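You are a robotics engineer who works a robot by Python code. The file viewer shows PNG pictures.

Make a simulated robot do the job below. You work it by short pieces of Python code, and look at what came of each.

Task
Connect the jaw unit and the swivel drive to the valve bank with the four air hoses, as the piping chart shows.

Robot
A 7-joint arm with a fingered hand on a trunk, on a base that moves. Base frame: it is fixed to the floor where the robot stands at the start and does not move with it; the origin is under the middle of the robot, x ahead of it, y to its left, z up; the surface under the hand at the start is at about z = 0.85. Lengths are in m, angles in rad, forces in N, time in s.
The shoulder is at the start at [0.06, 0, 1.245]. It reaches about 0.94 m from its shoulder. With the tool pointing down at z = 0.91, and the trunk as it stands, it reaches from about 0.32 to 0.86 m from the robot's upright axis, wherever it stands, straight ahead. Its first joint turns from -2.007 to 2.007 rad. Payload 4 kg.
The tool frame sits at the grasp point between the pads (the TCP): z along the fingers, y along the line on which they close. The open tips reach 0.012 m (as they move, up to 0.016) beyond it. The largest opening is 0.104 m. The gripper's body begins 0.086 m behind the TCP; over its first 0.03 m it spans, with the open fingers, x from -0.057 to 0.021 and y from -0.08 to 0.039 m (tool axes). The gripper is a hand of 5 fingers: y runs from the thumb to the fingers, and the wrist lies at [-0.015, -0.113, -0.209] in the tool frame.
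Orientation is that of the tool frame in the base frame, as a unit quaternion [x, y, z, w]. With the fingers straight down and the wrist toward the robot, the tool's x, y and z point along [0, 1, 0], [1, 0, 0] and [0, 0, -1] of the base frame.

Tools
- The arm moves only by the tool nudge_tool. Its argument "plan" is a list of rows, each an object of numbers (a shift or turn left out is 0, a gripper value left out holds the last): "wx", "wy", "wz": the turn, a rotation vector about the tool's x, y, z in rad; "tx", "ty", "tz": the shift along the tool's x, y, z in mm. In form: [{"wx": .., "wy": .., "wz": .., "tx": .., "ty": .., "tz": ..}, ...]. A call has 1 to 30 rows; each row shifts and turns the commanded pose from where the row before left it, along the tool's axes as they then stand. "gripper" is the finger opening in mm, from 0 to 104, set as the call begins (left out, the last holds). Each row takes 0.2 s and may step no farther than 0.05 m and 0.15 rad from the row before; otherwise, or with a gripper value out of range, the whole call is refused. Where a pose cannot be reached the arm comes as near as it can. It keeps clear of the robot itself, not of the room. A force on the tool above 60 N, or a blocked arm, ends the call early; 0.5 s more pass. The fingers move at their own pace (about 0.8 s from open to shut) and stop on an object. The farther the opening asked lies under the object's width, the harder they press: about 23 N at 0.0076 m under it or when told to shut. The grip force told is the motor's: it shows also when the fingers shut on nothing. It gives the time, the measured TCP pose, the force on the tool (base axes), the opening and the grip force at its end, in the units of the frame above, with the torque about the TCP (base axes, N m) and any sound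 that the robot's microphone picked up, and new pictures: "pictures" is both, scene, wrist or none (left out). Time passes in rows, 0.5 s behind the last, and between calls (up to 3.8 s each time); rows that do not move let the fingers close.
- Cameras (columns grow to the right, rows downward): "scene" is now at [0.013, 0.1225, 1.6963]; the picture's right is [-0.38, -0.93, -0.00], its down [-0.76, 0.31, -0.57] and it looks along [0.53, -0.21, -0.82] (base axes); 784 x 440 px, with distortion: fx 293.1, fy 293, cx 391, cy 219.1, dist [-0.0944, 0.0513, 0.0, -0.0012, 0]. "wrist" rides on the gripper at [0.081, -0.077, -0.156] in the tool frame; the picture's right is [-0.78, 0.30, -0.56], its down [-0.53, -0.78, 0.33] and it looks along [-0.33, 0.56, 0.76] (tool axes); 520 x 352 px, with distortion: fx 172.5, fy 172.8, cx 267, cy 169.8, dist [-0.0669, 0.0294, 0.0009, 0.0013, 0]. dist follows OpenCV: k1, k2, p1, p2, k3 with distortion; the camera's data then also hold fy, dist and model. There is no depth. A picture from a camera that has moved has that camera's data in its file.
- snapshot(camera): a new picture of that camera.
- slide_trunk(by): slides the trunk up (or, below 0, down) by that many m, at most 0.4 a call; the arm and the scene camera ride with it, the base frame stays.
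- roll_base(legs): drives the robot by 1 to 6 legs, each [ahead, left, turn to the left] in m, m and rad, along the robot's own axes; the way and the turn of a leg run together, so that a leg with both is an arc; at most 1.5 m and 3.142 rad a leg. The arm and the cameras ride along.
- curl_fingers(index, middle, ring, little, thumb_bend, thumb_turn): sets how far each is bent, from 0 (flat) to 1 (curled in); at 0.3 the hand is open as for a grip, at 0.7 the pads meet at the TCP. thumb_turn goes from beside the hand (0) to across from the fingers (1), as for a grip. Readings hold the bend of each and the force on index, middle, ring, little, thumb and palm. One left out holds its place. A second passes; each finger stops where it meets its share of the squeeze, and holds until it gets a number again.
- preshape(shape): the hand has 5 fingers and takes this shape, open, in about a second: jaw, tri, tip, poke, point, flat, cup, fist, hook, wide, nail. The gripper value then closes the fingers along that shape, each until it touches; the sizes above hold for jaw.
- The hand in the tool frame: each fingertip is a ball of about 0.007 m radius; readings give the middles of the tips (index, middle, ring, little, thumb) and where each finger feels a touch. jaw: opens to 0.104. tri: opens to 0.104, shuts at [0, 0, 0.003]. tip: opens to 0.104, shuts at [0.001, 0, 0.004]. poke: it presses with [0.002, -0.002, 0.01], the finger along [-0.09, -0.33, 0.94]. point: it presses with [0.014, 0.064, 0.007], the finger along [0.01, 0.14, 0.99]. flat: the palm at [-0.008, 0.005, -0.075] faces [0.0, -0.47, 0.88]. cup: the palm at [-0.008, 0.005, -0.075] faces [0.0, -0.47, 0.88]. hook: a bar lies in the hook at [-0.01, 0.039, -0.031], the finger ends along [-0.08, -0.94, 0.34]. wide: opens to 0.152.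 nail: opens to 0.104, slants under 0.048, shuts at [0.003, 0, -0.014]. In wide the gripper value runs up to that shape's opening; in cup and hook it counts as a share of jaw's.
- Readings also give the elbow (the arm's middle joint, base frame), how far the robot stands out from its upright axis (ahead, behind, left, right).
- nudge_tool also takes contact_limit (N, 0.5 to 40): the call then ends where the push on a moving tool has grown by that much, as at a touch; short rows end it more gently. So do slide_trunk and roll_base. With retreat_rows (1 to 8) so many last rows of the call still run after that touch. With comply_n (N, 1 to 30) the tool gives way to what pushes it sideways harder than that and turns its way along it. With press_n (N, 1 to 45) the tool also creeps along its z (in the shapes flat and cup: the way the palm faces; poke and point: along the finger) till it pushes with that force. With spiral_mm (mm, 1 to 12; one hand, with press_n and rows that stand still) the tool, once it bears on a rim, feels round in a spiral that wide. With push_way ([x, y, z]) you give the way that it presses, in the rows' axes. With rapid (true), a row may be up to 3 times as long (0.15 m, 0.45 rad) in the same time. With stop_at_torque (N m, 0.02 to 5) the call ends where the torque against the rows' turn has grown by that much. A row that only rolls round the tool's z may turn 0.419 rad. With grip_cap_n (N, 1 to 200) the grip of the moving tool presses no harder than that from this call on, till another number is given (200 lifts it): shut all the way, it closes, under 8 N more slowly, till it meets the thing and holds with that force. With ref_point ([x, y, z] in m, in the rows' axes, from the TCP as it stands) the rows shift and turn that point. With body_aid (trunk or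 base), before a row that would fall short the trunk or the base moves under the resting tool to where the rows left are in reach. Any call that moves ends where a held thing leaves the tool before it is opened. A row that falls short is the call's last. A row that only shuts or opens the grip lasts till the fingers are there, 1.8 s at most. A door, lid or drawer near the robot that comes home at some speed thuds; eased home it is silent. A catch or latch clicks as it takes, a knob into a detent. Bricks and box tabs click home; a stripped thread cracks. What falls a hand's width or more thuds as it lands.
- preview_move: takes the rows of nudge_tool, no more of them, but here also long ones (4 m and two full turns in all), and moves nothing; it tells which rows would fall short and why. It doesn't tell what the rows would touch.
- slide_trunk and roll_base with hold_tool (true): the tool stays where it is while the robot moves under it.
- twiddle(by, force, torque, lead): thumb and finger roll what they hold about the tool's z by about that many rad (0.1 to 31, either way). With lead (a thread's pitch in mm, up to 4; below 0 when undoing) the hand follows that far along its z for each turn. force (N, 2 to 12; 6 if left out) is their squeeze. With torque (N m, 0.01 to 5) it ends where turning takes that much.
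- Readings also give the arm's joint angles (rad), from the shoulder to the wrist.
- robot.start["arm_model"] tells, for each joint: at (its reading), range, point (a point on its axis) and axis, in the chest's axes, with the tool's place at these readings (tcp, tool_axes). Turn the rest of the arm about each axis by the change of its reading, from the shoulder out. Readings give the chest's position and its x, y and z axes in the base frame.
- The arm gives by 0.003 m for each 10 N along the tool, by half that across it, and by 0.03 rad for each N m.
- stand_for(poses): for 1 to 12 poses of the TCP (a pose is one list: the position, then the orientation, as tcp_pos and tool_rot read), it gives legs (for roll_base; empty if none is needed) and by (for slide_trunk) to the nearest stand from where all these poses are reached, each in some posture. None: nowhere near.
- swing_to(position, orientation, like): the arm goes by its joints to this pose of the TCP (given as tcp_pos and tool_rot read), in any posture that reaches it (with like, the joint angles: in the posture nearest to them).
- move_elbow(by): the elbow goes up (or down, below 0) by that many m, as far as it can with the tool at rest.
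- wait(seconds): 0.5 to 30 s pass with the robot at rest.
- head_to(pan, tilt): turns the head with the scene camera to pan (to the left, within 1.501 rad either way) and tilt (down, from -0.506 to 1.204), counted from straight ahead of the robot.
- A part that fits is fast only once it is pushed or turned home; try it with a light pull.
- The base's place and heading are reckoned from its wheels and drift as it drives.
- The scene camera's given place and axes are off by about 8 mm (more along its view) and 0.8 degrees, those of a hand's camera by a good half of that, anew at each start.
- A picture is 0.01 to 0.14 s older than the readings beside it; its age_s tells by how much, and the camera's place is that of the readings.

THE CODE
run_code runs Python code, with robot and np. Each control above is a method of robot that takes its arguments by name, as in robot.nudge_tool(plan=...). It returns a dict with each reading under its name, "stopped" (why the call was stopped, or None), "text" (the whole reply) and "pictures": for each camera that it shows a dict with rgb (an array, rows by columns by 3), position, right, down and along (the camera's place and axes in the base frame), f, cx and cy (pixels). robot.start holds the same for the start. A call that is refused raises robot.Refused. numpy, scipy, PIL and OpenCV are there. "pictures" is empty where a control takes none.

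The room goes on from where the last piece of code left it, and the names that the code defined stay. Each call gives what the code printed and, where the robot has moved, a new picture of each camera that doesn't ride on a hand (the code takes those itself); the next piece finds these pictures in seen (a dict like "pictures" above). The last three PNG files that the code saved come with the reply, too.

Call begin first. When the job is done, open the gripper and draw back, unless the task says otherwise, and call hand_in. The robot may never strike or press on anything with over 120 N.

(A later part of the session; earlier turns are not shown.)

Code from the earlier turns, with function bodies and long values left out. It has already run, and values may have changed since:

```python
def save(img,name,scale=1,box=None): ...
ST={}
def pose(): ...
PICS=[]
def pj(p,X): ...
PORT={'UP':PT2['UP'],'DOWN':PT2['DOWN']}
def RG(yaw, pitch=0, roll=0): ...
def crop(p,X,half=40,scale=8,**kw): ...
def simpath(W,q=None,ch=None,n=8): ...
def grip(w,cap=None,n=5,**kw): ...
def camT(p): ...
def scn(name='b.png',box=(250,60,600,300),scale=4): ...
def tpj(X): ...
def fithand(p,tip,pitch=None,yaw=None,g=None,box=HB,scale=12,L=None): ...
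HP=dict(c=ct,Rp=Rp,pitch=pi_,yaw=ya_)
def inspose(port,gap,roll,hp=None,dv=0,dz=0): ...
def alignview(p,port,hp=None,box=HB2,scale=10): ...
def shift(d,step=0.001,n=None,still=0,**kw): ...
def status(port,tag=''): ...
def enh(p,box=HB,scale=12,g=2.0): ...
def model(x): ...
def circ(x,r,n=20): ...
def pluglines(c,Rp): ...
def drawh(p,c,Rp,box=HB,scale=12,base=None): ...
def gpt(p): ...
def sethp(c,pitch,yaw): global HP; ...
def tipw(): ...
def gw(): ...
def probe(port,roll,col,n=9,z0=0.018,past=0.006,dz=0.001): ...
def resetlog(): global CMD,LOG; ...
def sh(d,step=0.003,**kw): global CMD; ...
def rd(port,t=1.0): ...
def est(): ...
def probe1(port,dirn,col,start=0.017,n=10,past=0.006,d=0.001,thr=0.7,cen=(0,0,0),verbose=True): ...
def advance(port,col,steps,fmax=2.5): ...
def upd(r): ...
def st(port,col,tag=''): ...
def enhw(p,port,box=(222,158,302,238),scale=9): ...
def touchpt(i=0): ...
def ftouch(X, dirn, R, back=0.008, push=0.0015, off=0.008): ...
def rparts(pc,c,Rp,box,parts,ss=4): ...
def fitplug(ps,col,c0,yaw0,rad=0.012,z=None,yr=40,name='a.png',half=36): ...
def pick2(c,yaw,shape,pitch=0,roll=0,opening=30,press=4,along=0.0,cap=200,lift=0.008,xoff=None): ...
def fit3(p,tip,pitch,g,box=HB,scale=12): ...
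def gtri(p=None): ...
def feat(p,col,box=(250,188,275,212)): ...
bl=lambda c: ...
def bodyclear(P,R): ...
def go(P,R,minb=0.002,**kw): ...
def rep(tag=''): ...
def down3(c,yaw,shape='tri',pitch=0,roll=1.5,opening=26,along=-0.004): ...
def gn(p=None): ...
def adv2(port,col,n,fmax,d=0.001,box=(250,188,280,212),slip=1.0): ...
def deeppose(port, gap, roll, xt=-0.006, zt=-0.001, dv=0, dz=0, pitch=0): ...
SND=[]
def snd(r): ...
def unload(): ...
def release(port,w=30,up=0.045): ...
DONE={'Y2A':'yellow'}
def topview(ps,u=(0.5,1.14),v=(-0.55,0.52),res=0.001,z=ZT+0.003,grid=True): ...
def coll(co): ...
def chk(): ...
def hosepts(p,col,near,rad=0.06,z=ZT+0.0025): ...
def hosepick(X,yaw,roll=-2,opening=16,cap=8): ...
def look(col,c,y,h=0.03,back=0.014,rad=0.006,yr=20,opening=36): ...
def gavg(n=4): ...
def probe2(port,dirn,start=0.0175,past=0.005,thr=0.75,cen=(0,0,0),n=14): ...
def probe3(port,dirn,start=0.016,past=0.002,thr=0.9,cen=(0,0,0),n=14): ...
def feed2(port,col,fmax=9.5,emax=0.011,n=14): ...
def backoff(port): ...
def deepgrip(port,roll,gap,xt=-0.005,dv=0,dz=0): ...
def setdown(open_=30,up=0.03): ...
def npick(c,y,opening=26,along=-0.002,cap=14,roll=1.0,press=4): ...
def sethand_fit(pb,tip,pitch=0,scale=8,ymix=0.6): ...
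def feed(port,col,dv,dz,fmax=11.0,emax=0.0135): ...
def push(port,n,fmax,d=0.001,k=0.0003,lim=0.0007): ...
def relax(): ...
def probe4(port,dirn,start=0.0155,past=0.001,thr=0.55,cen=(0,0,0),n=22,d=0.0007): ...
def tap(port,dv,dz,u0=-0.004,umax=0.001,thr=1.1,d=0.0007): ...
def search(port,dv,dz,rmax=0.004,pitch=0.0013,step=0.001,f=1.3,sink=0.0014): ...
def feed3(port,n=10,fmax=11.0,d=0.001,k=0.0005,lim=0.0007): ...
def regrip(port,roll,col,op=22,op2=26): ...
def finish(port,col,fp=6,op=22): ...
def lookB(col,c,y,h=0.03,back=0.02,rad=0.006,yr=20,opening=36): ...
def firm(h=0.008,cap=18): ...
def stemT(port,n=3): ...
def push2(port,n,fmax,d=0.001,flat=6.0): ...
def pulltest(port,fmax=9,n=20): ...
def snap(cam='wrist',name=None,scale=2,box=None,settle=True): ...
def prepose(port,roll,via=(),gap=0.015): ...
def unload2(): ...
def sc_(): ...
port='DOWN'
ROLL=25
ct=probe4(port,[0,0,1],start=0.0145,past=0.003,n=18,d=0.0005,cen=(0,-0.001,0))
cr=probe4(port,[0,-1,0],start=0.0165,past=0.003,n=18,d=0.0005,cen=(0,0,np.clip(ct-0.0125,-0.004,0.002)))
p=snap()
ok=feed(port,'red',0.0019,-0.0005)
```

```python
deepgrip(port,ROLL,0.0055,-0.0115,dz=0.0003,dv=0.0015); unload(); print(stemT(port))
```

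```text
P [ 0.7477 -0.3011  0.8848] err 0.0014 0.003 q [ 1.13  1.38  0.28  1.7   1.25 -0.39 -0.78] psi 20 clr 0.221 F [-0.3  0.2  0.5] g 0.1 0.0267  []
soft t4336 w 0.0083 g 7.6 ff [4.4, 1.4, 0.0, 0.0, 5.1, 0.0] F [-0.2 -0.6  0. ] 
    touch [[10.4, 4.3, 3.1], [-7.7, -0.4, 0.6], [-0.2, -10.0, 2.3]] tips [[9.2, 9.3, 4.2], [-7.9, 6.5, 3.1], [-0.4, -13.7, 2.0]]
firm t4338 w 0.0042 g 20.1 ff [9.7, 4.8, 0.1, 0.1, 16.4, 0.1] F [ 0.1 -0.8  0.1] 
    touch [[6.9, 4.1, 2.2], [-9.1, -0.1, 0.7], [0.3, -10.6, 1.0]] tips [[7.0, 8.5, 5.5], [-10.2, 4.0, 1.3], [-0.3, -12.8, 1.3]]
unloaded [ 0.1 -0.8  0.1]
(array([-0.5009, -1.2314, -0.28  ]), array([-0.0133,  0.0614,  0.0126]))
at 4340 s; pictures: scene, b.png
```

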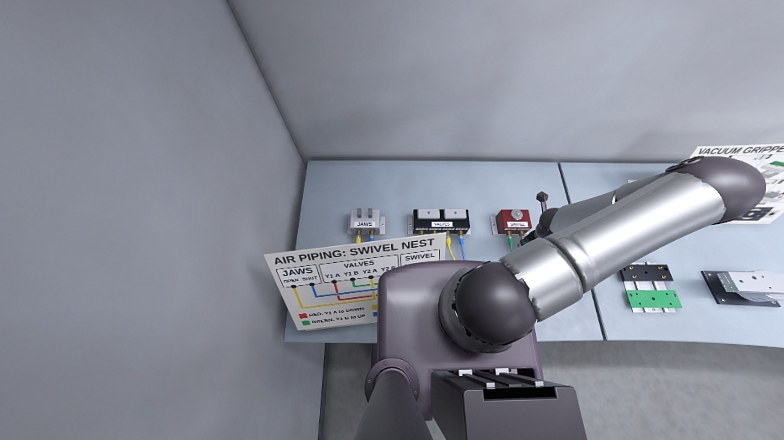

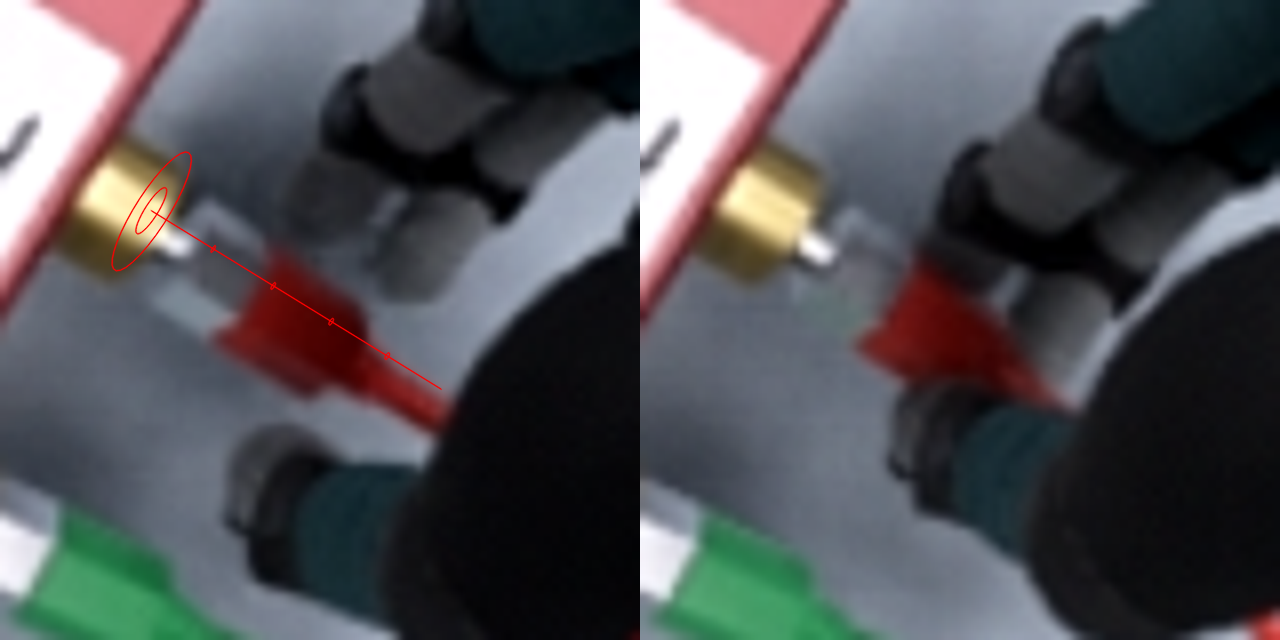

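```python
ns=len(SND); ok=push2(port,32,38,flat=4.0); print(ok,SND[ns:]); rep()
```

```text
[-33.2   0.8  -2.4] F [-4.1 -0.3 -0.2] M [-0.02 -0.    0.07] 0.0022 [10.4, 4.0] 22.0 x [ 9.1 -9.5  0. ] 
[-32.4   0.6  -2.4] F [-6.2  1.6 -0.1] M [ 0.01 -0.05  0.06] 0.0024 [12.9, 4.8] 23.1 x [ 1.8 -9.5 -0.6] 
[-31.7   0.8  -2.5] F [-7.7  1.3 -0. ] M [-0.01 -0.03 -0.01] 0.0022 [13.9, 5.4] 22.2 x [ 1.8 -9.5 -1.7] 
[-31.1   0.6  -2.1] F [-11.    1.3  -0.3] M [ 0.03 -0.05 -0.05] 0.002 [14.5, 6.3] 22.5 x [ 1.8 -9.5 -3.2] 
[-30.3   1.8  -2.9] F [-11.7   0.5   0.1] M [-0.01 -0.03 -0.01] 0.002 [14.7, 6.4] 22.4 x [ 1.8 -9.5 -3.2] 
[-29.7   1.6  -3.3] F [-13.3   0.8   0.1] M [-0.01 -0.01 -0.01] 0.0017 [13.6, 6.6] 18.5 x [ 1.8 -9.5 -4.1] 
[-30.3  -0.2  -1.7] F [-14.8   0.1   0.1] M [ 0.   -0.01 -0.01] 0.0016 [14.3, 6.6] 18.0 x [ 1.8 -9.5 -3.4] 
[-30.1  -0.2  -1.7] F [-14.8   0.    0.1] M [-0.02 -0.02 -0.  ] 0.0016 [14.4, 6.6] 17.8 x [ 1.8 -9.5 -3.4] 
[-29.    0.9  -3.1] F [-15.9  -0.2  -0.2] M [-0.02 -0.01 -0.05] 0.0017 [15.7, 7.1] 18.5 x [ 1.3 -9.8 -3.4] 
[-29.1   0.7  -2.8] F [-16.4   1.5  -0.1] M [-0.02 -0.02 -0.08] 0.0017 [15.2, 7.2] 18.4 x [ 1.3 -9.8 -4.6] 
[-28.8   0.9  -2.4] F [-18.2   0.3  -0. ] M [-0.01 -0.01 -0.06] 0.0016 [16.4, 7.6] 18.2 x [ 1.3 -9.8 -4.6] 
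[-28.7   0.8  -2.4] F [-17.7   0.2   0. ] M [-0.01 -0.01 -0.07] 0.0016 [16.5, 7.4] 18.2 x [ 1.3 -9.8 -4.6] 
[-29.6   0.5  -4.1] F [-20.    0.9   0.1] M [-0.01  0.02 -0.08] 0.0016 [16.0, 8.4] 18.4 x [ 1.3 -9.2 -4.6] 
[-27.7   1.5  -4.8] F [-21.3   0.8  -0.2] M [-0.03 -0.01 -0.09] 0.0016 [15.6, 8.7] 18.0 x [ 1.3 -9.2 -4.3] 
[-27.4   1.6  -4.8] F [-21.8   0.5  -0.1] M [-0.    0.03 -0.07] 0.0014 [15.5, 9.4] 17.5 x [ 1.3 -9.2 -4.3] 
[-27.9   0.3  -3.5] F [-23.2   0.2   0.1] M [ 0.01  0.01 -0.09] 0.0014 [15.4, 10.7] 17.4 x [ 1.3 -9.2 -4.3] 
[-27.4   1.   -5. ] F [-25.1  -0.7   0. ] M [-0.02  0.05 -0.05] 0.0014 [15.7, 12.3] 17.2 x [ 1.3 -9.2 -4.3] 
[-27.2   0.9  -5.2] F [-25.8   0.2   0.2] M [ 0.01  0.04 -0.09] 0.0014 [15.1, 12.9] 17.5 x [ 1.3 -9.2 -4.2] 
[-24.8   1.   -5.1] F [-26.3   0.6  -0.5] M [ 0.01  0.04 -0.12] 0.0014 [15.7, 13.5] 17.4 x [ 1.3 -9.2 -4.2] 
[-25.5   1.7  -4.2] F [-26.    1.1  -1.1] M [ 0.02 -0.04 -0.11] 0.0013 [15.8, 13.5] 17.7 x [ 1.3 -9.2 -4.2] 
   >> {'heard': 'snap'}
[-23.3   1.8  -5. ] F [-24.8  -0.1  -1. ] M [ 0.03 -0.   -0.1 ] 0.0013 [16.2, 13.4] 17.6 x [ 1.3 -9.2 -4.2] {'heard': 'snap'}
True [(4379.6, {'heard': 'snap'})]
 t4381 w 0.0013 g 22.6 ff [16.2, 13.4, 0.1, 0.1, 17.6, 0.0] F [-24.7  -0.1  -1. ] 
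    touch [[1.7, 6.6, -3.6], [-7.2, 2.4, -0.5], [-4.0, -7.6, -4.4]] tips [[1.3, 6.0, 3.3], [-9.2, 1.0, 1.7], [-4.2, -8.7, 0.6]]
at 4381 s; pictures: scene, a.png
```

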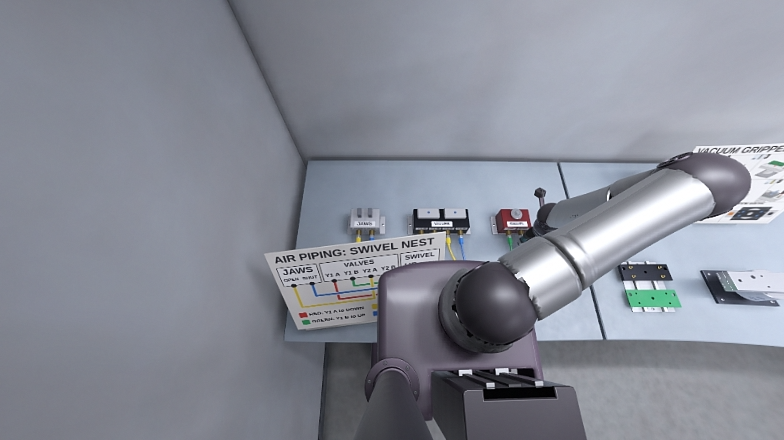

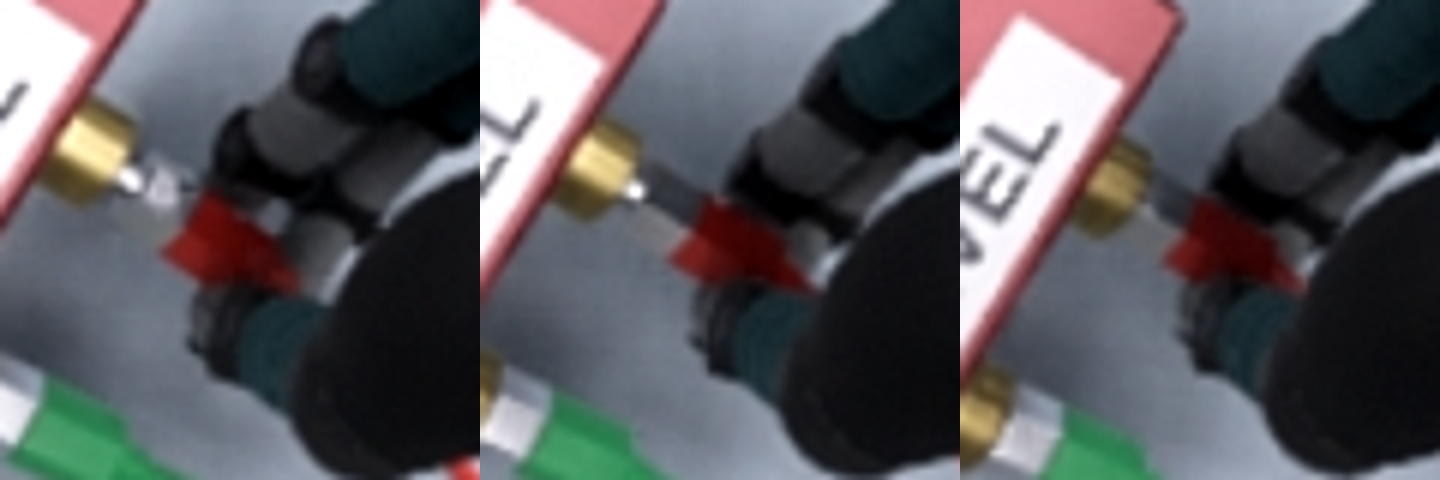

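```python
ok=push2(port,4,29,flat=4.0)
o2=pulltest(port,5.5,20); unload2(); grip(24); P0,R0=pose(); go(P0+R0@[0,0,-0.04]+[-0.012,0,0],R0,step=0.006); p=snap('wrist','w.png',2); DONE[port]='red'
X=(PORT['DOWN']+PORT['UP'])/2+[-0.015,0,0]; save(crop(p,X,40,12)[0],'a.png'); print(DONE)
```

```text
[-23.2   1.7  -5.1] F [-27.    0.8  -1.4] M [ 0.02  0.03 -0.11] 0.0013 [15.8, 14.4] 17.8 x [ 1.3 -9.2 -4.2] 
[-23.    2.   -3.8] F [-29.1  -0.3  -1.2] M [-0.01 -0.03 -0.06] 0.0013 [16.2, 15.6] 17.1 x [ 1.3 -9.2 -4.2] 
[-23.2   2.2  -3.8] F [-24.3  -0.7  -1.6] 0.0013 [ 0.0013 -0.0092 -0.0039] 
[-23.4   2.3  -4. ] F [-19.   -0.8  -0. ] 0.0013 [ 0.0013 -0.0092 -0.0039] 
[-23.7   3.1  -5.7] F [-13.6  -1.4   0.1] 0.0013 [ 0.0013 -0.0092 -0.0039] 
[-24.2   3.4  -5.5] F [-9.8 -1.6 -0.5] 0.0013 [ 0.0013 -0.0092 -0.0031] 
[-25.1   3.4  -5.2] F [-5.  -1.3 -0.5] 0.0011 [ 0.0013 -0.0092 -0.0031] 
[-25.4   3.2  -5. ] F [-2.6 -0.3 -0.4] 0.0011 [ 0.0023 -0.0092 -0.0031] 
[-24.6   2.3  -4.4] F [-1.4  0.5 -0.7] 0.0011 [ 0.0023 -0.0092 -0.0017] 
[-25.1   2.5  -4.6] F [ 0.8  0.2 -0.2] 0.0011 [ 0.0023 -0.0092 -0.0017] 
[-26.1   1.9  -4.7] F [ 4.2  0.9 -0.1] 0.0011 [ 0.0023 -0.0098 -0.0017] 
[-26.6   2.   -4.8] F [ 5.8  1.1 -0.1] 0.0011 [ 0.0023 -0.0098 -0.0005] 
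unloaded [ 0.1  0.3 -0.2]
P [ 0.7426 -0.3149  0.9192] err 0.0022 0.000 q [ 1.14  1.28  0.26  1.75  1.37 -0.35 -0.89] psi 17 clr 0.222 F [0.1 0.1 0.4] g 0.0 0.023  []
{'Y2A': 'yellow', 'OPEN': 'yellow', 'Y2B': 'blue', 'SHUT': 'blue', 'Y1B': 'green', 'Y1A': 'red', 'UP': 'green', 'DOWN': 'red'}
at 4403 s; pictures: scene, w.png, a.png
```

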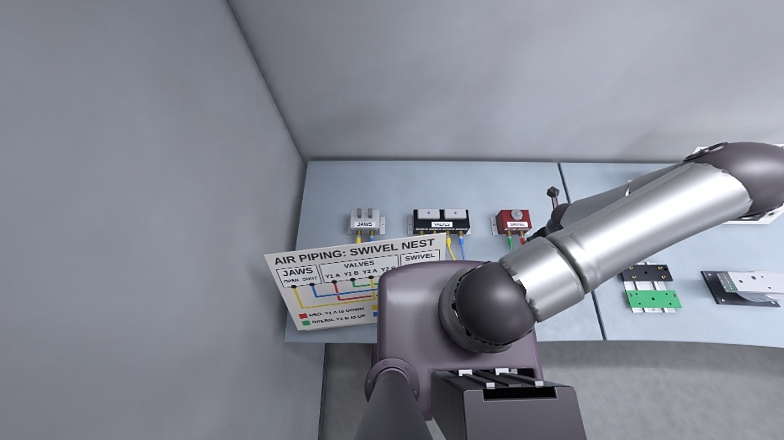

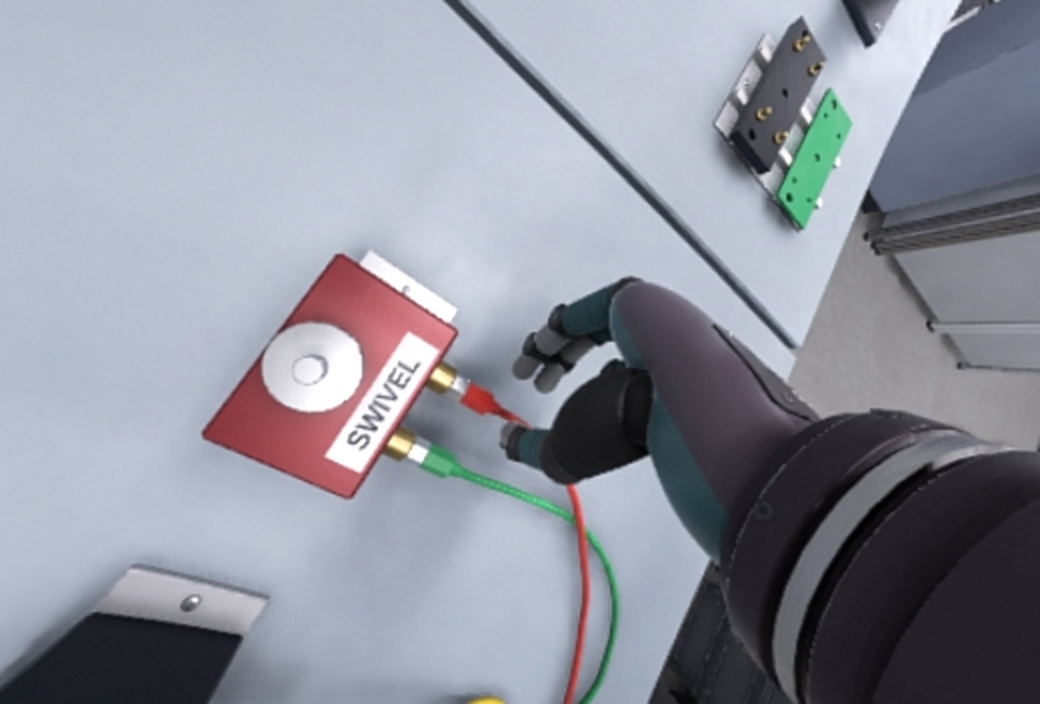

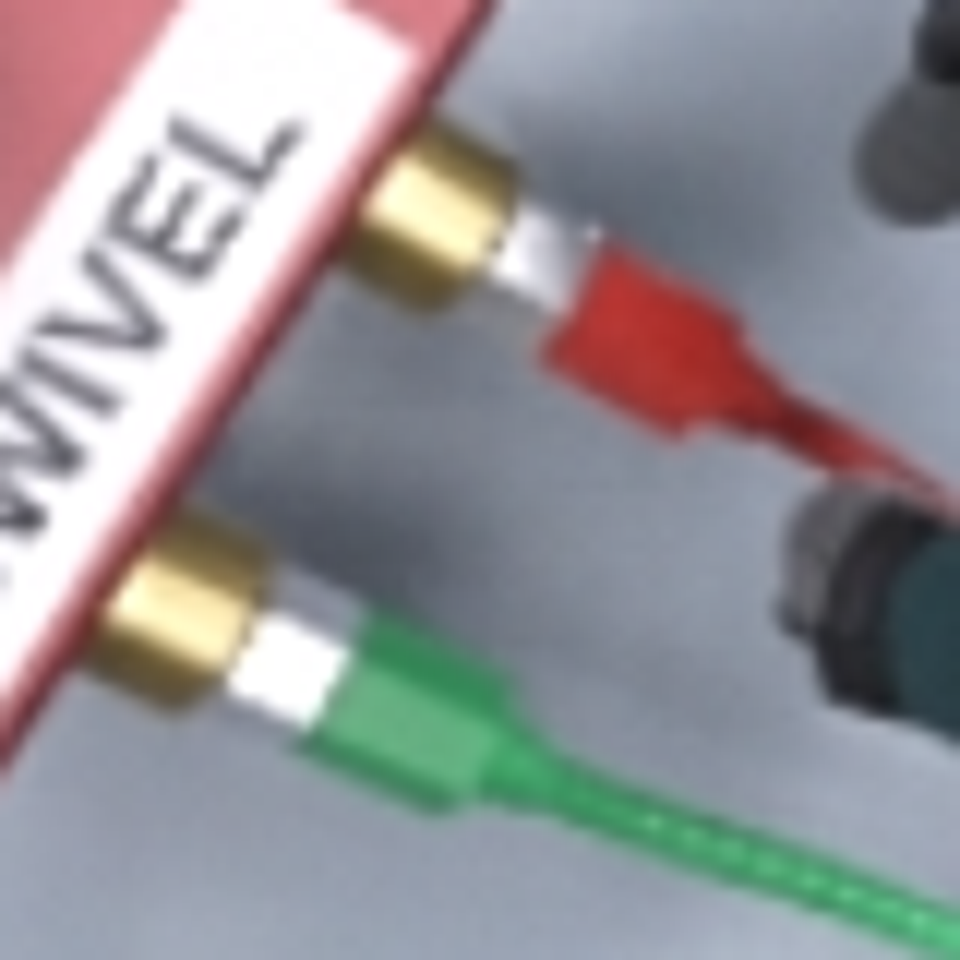

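```python
P,R=pose(); print(P,R)
q=simpath([(P+np.array([0,0,0.04]),R),(np.array([0.73,-0.34,1.03]),RG(0,0,20))])
q=simpath([(P+np.array([0,0,0.04]),R),(np.array([0.73,-0.36,1.03]),RG(0,0,10))])
print(ST['r']['text'])
```

```text
[ 0.7428 -0.3148  0.9191] [[ 1.     -0.0053  0.0034]
 [-0.0062 -0.9072  0.4207]
 [ 0.0009 -0.4207 -0.9072]]
[ 0.7428 -0.3148  0.9591] clear 0.222 chest 0.124 margin 0.80 |q6|min 0.35 [ 1.15  1.17  0.28  1.82  1.51 -0.36 -1.02] psi 16 (0, 24)
[ 0.73 -0.34  1.03] clear 0.222 chest 0.136 margin 0.73 |q6|min 0.36 [ 1.19  0.96  0.29  1.93  1.58 -0.38 -1.1 ] psi 14 (0, 24)
[ 0.7428 -0.3148  0.9591] clear 0.222 chest 0.124 margin 0.80 |q6|min 0.35 [ 1.15  1.17  0.28  1.82  1.51 -0.36 -1.02] psi 16 (0, 24)
[ 0.73 -0.36  1.03] clear 0.222 chest 0.125 margin 0.69 |q6|min 0.36 [ 1.15  0.98  0.27  1.97  1.15 -0.5  -0.67] psi 14 (0, 24)
t: 4402.8
tcp_pos: [0.5662, -0.5747, 0.9191]
tool_rot: [0.957, -0.193, 0.043, -0.211]
ft_force: [-0.3, 0.2, 0.3]
mean force: [0.32, 0.07, 0.17]
wrist_torque: [0.0, -0.03, 0.0]
gripper_width: 0.023
grasp_force: 0.0
shape: tri
bend: [0.61, 0.61, 0.95, 0.96, 0.62, 1.0]
finger forces: [0.0, 0.0, 0.0, 0.0, 0.0, 0.0]
fingertips: [[0.0088, 0.0193, 0.0039], [-0.0078, 0.0192, 0.0037], [-0.0258, -0.0063, -0.0548], [-0.0359, -0.0091, -0.0618], [-0.0003, -0.0201, 0.0028]]
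joint angles: [1.138, 1.276, 0.257, 1.749, 1.372, -0.353, -0.895]
elbow: [0.4689, -0.5186, 1.4979]
trunk travel left (down, up): [-0.973, 0.017]
robot x, y, heading: [0.3959, -0.166, -0.379]
stands out: [0.355, 0.276, 0.276, 0.393]
chest position: [0.3966, -0.1659, 1.3929]
chest axes: [[0.9273, -0.3743, -0.0009], [0.3743, 0.9273, 0.001], [0.0005, -0.0012, 1.0]]
head pan, tilt: [-0.002, 1.15]
at 4403 s; pictures: none, as the robot has not moved
```

```python
P,R=pose()
r=go(P+np.array([0,0,0.04]),R,step=0.01); print(r['stopped'] if isinstance(r,dict) else r)
r=go(np.array([0.73,-0.34,1.03]),RG(0,0,20),step=0.015); print(r['stopped'] if isinstance(r,dict) else r)
print(pose(),ST['r']['ft_force'])
p=snap('wrist','w.png',2)
p2=scn()
```

```text
P [ 0.7404 -0.3153  0.9606] err 0.0029 0.003 q [ 1.14  1.16  0.27  1.83  1.5  -0.35 -1.01] psi 16 clr 0.222 F [0.9 0.6 0.5] g 0.1 0.023  []
None
P [ 0.7296 -0.3407  1.0302] err 0.0008 0.003 q [ 1.17  0.98  0.26  1.91  1.54 -0.37 -1.06] psi 13 clr 0.227 F [ 0.1 -0.6  0.2] g 0.1 0.023  []
None
(array([ 0.7296, -0.3407,  1.0302]), array([[ 1.    ,  0.0017,  0.0006],
       [ 0.0014, -0.9405,  0.3397],
       [ 0.0011, -0.3397, -0.9405]])) [-0.1, -0.6, 0.2]
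at 4406 s; pictures: scene, w.png, b.png
```

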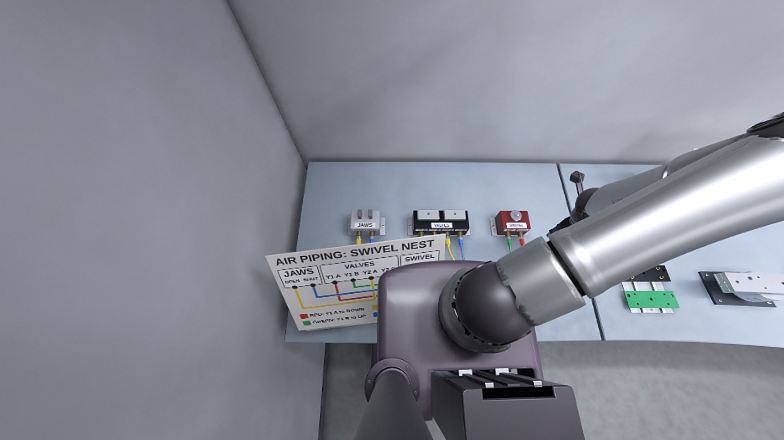

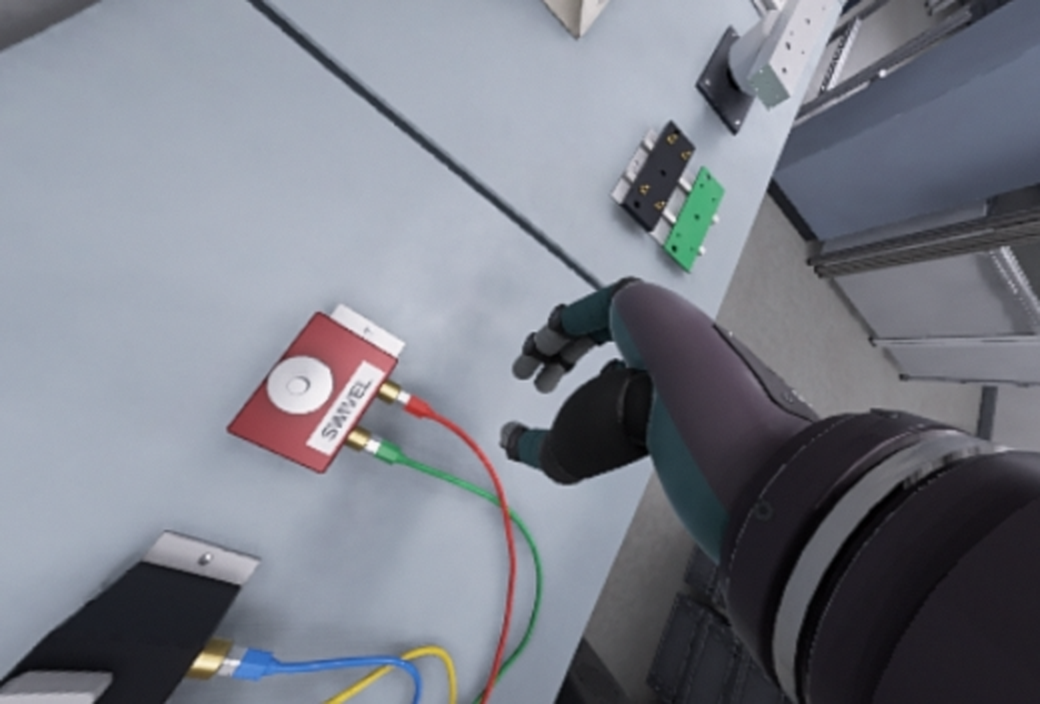

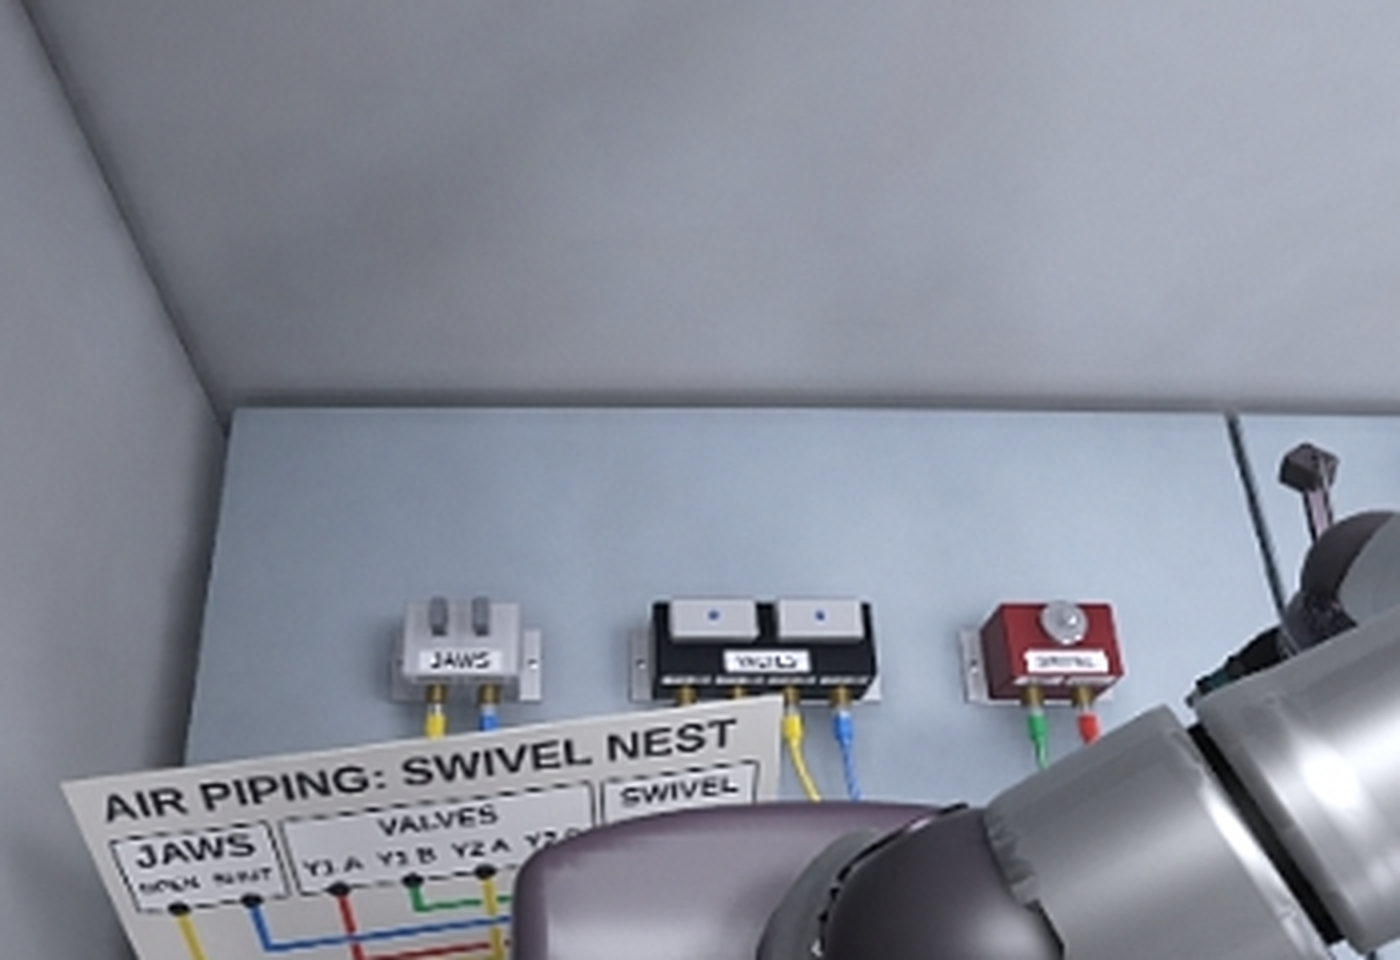

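```python
for tgt,RR in [((0.76,-0.12,1.03),RG(0,0,20)),((0.78,-0.08,1.03),RG(0,0,20)),((0.78,-0.10,1.02),RG(0,0,10))]:
    simpath([(np.array(tgt),RR)])
```

```text
[ 0.76 -0.12  1.03] clear 0.094 chest 0.091 margin 0.40 |q6|min 0.38 [ 0.84  1.02  0.5   2.25  1.25 -0.71 -0.24] psi 27 (23, 24)
[ 0.78 -0.08  1.03] clear 0.077 chest 0.098 margin 0.43 |q6|min 0.38 [ 0.72  1.04  0.55  2.22  1.34 -0.76 -0.2 ] psi 30 (23, 24)
[ 0.78 -0.1   1.02] clear 0.057 chest 0.096 margin 0.44 |q6|min 0.39 [ 0.64  1.11  0.53  2.2   1.28 -0.95 -0.08] psi 31 (23, 24)
at 4406 s; pictures: none, as the robot has not moved
```

```python
r=go(np.array([0.76,-0.12,1.03]),RG(0,0,20),step=0.015); print(r['stopped'])
p=snap('wrist','w.png',2)
for k in PORT: print(k,pj(p,PORT[k])[0].round(0))
```

```text
P [ 0.7617 -0.1207  1.0293] err 0.0019 0.003 q [ 0.84  1.03  0.51  2.25  1.25 -0.72 -0.25] psi 28 clr 0.092 F [-1.3  0.8  0. ] g 0.1 0.023  []
None
UP [261. 130.]
DOWN [272. 114.]
Y2B [215. 203.]
Y2A [201. 227.]
Y1B [186. 251.]
Y1A [170. 276.]
SHUT [ 70. 429.]
OPEN [  3. 527.]
at 4411 s; pictures: scene, w.png
```

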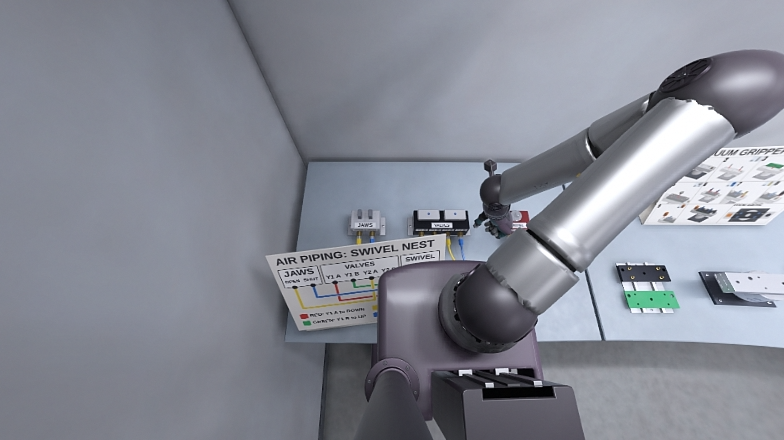

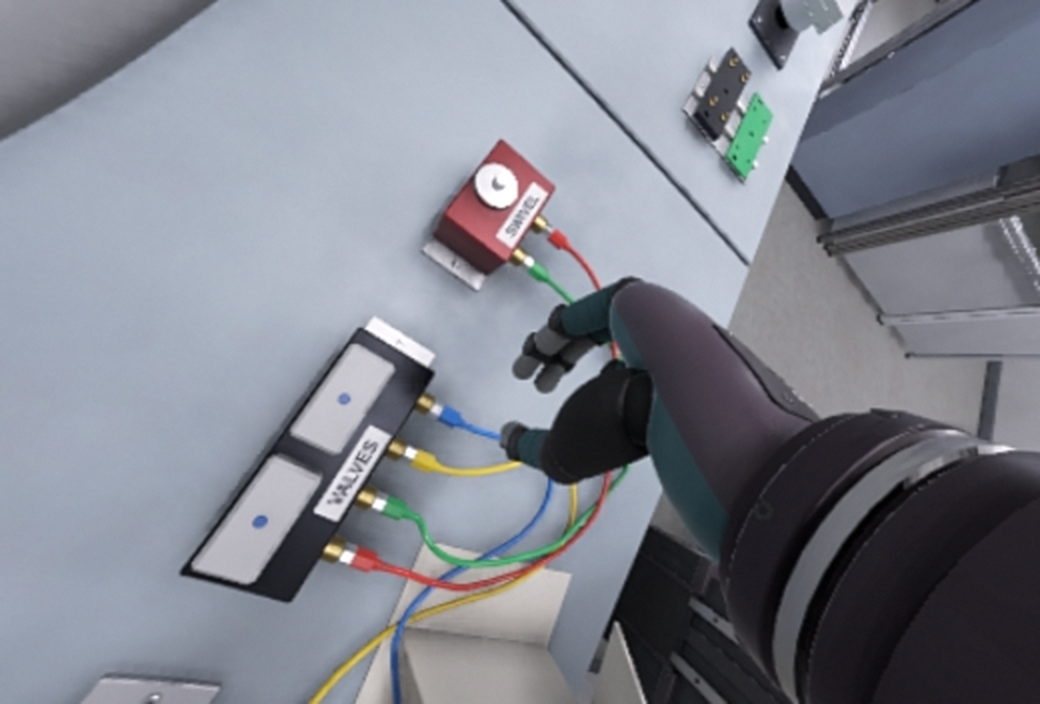

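```python
save(p['rgb'],'z.png',8,(150,95,300,300))
simpath([(np.array([0.73,-0.34,1.05]),RG(0,0,20))])
r=go(np.array([0.73,-0.34,1.05]),RG(0,0,20),step=0.015); print(r['stopped'])
r=grip(100,cap=200,n=6); print(r['stopped'],r['gripper_width'],r['ft_force'])
p=snap('wrist','w.png',2)
p2=scn(box=(320,190,560,270),scale=6)
```

```text
[ 0.73 -0.34  1.05] clear 0.114 chest 0.093 margin 0.42 |q6|min 0.38 [ 1.19  0.92  0.29  1.93  1.66 -0.38 -1.18] psi 14 (0, 24)
P [ 0.7289 -0.3401  1.05  ] err 0.0011 0.002 q [ 1.2   0.92  0.3   1.94  1.63 -0.39 -1.15] psi 14 clr 0.227 F [ 0.2 -0.3  0.4] g 0.0 0.023  []
None
None 0.0981 [-0.7, 0.0, -0.7]
at 4417 s; pictures: scene, z.png, w.png, b.png
```

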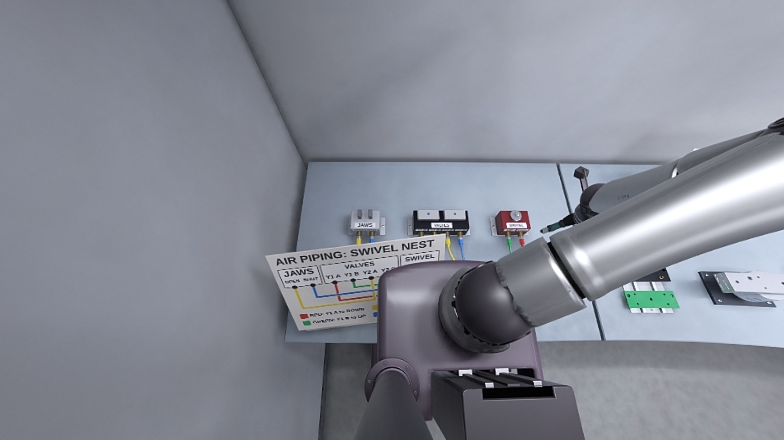

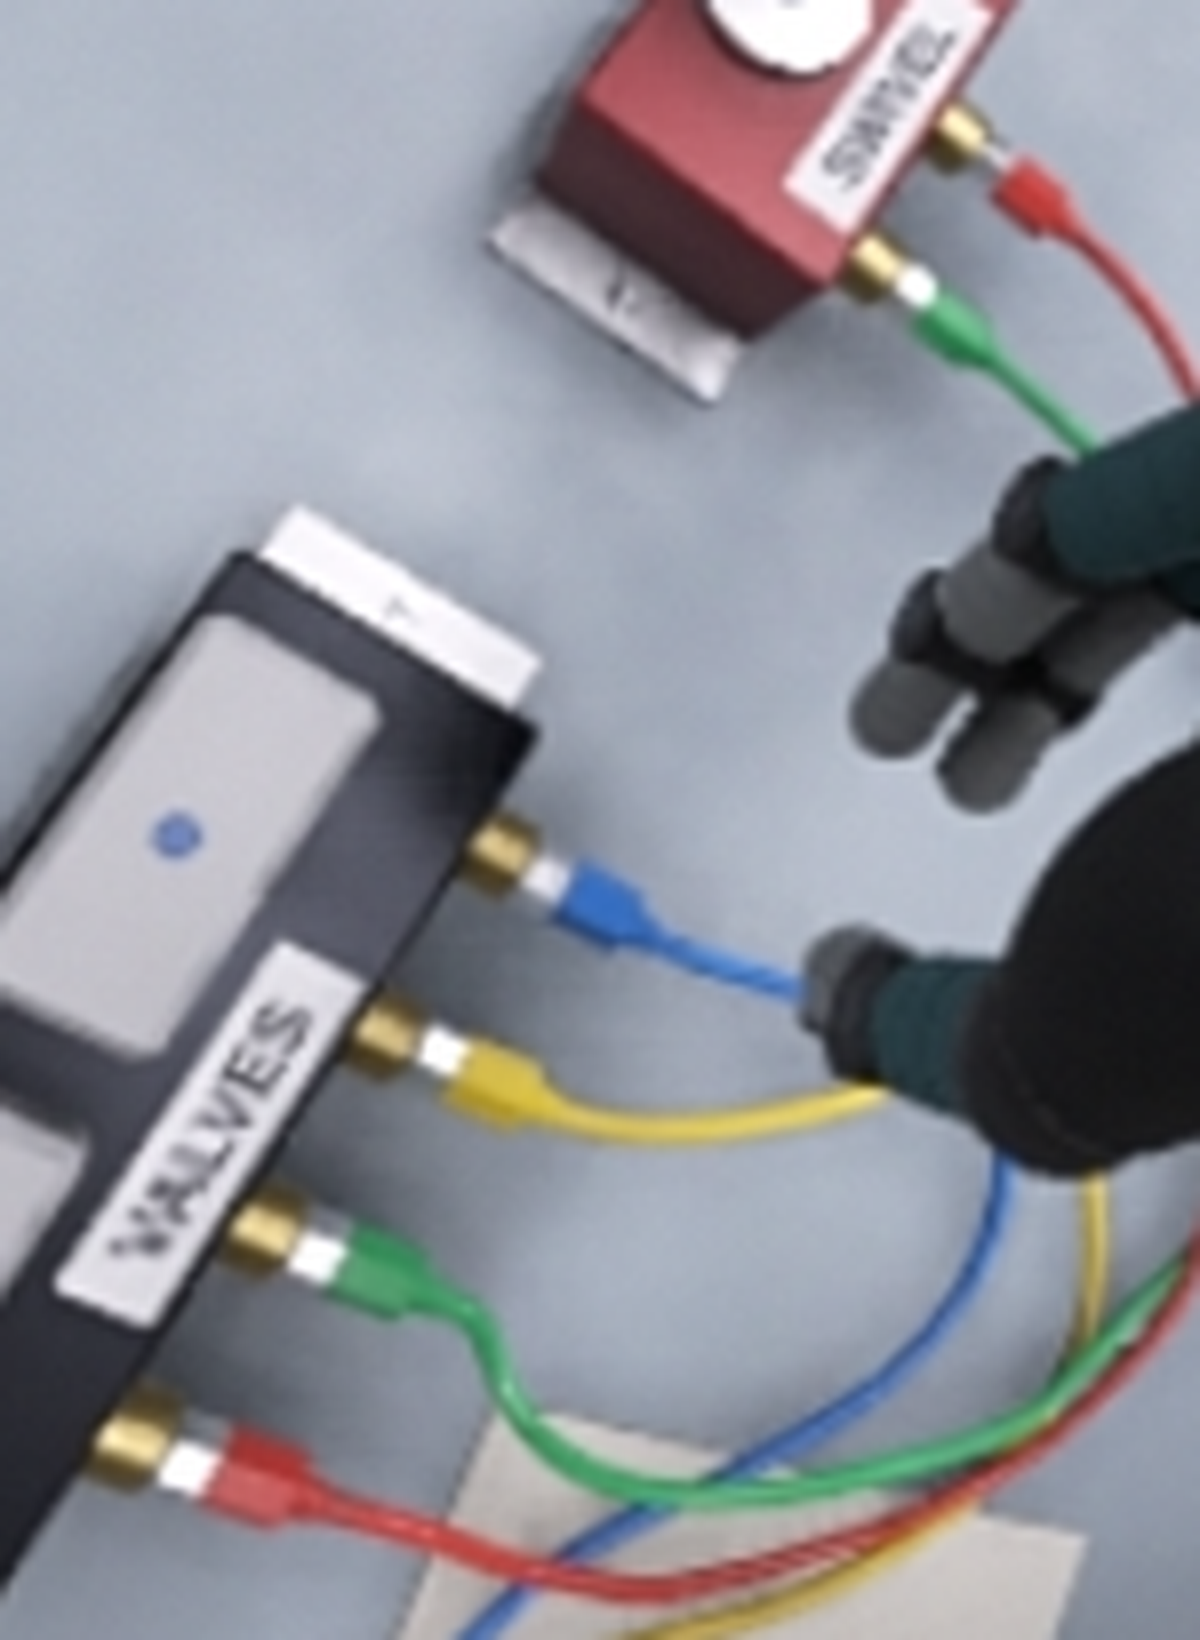

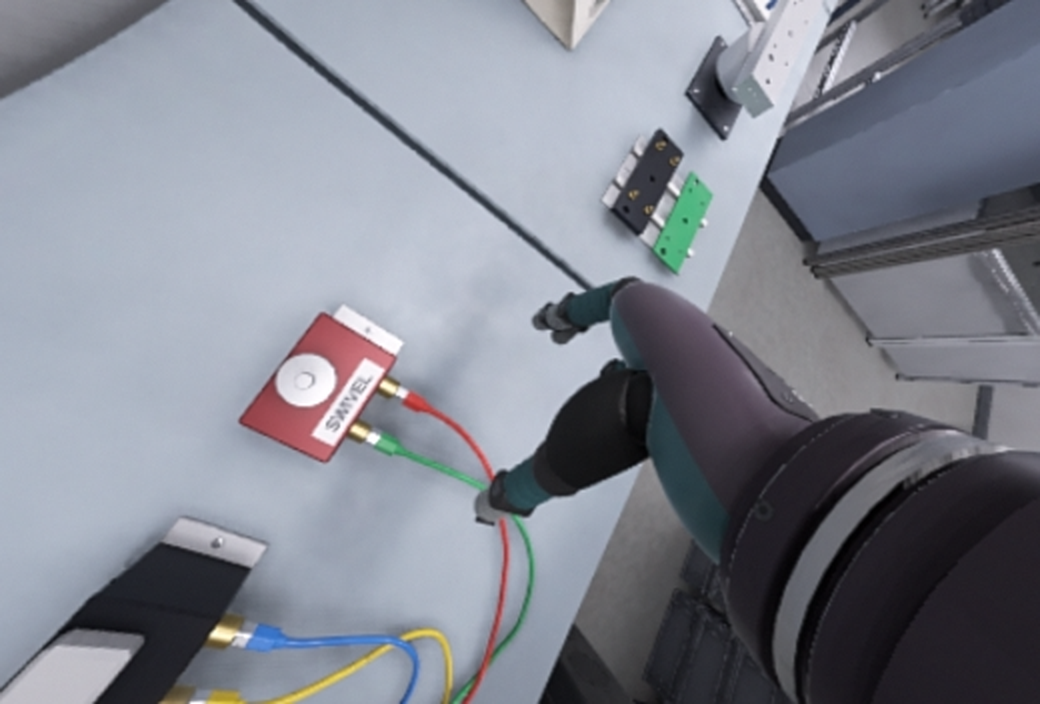

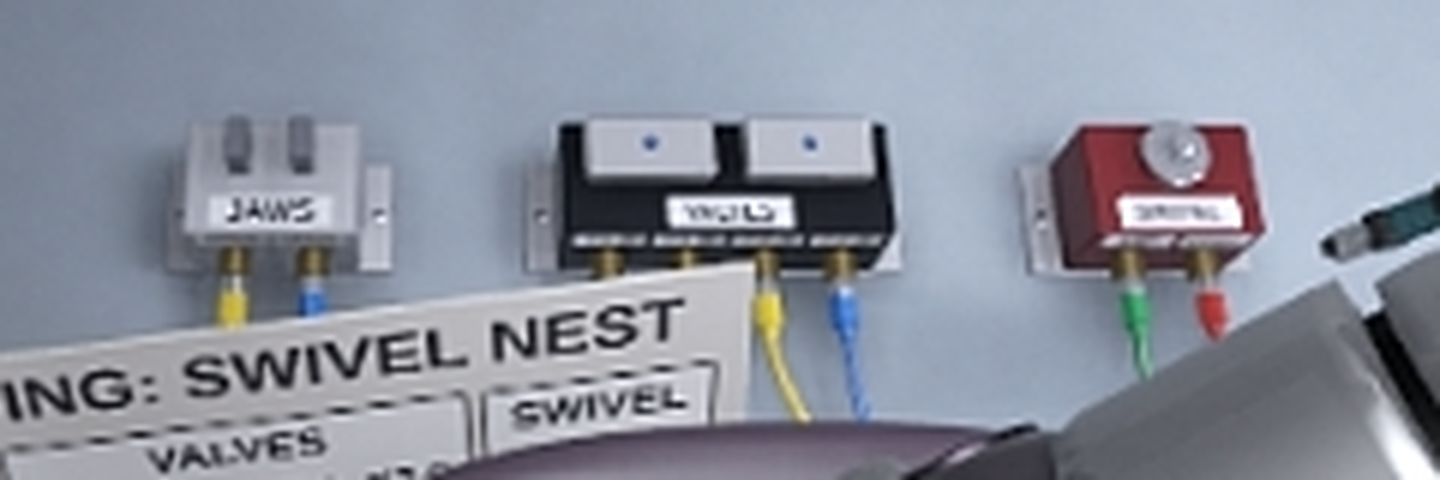

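```python
import cv2
from PIL import Image
def rect(p,k,sc=12):
    # top view of the plane through the port axes, 1 mm = sc px
    us=np.arange(0.800,0.735,-0.001/sc); vs=np.arange(0.015,-0.015,-0.001/sc)+PORT[k][1]
    U,V=np.meshgrid(us,vs,indexing='ij'); X=np.stack([U.ravel(),V.ravel(),np.full(U.size,PORT[k][2])],1)
    uv=pj(p,X).astype(np.float32)
    im=cv2.remap(p['rgb'],uv[:,0].reshape(U.shape),uv[:,1].reshape(U.shape),cv2.INTER_CUBIC)
    for u in np.arange(0.795,0.74,-0.005):
        y=int((0.8-u)*1000*sc); cv2.line(im,(0,y),(25,y),(0,0,0),1); cv2.putText(im,'%d'%round(u*1000),(28,y+4),0,0.45,(0,0,0),1)
    return im
ims=[rect(PICS[-1],'UP'),rect(PICS[-1],'DOWN'),rect(PICS[-3],'UP'),rect(PICS[-3],'DOWN')]
w=min(i.shape[1] for i in ims); h=min(i.shape[0] for i in ims)
Image.fromarray(np.hstack([i[:h,:w] for i in ims])).save('r.png')
print(SND[-12:])
```

```text
[(1037.7, {'heard': 'snap'}), (1515.4, {'heard': 'snap'}), (1841.6, {'heard': 'snap'}), (2611.7, {'heard': 'snap'}), (2927.2, {'heard': 'snap'}), (3903.4, {'heard': 'snap'}), (4379.6, {'heard': 'snap'})]
at 4417 s; pictures: r.png
```

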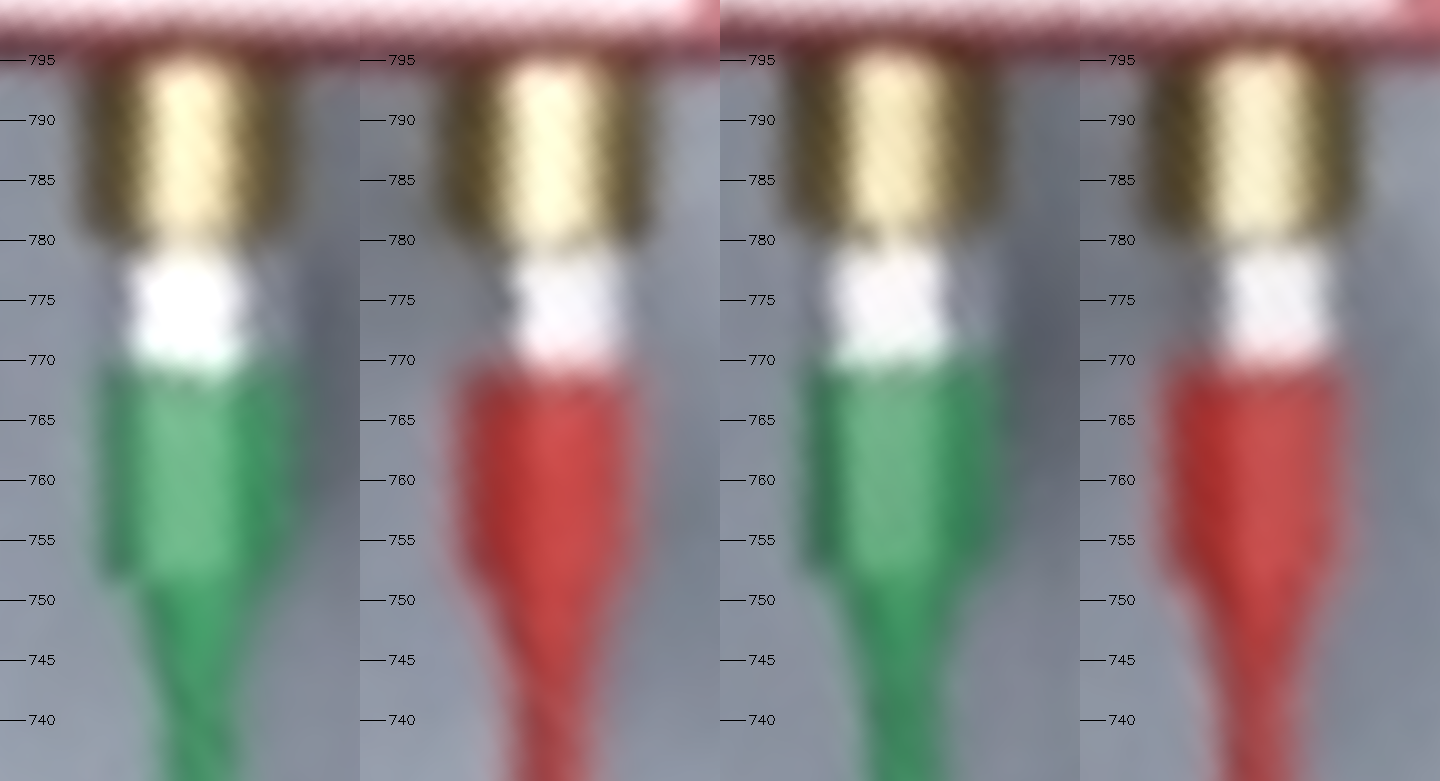

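Request:
hand_in()

```text
Handed in.
```

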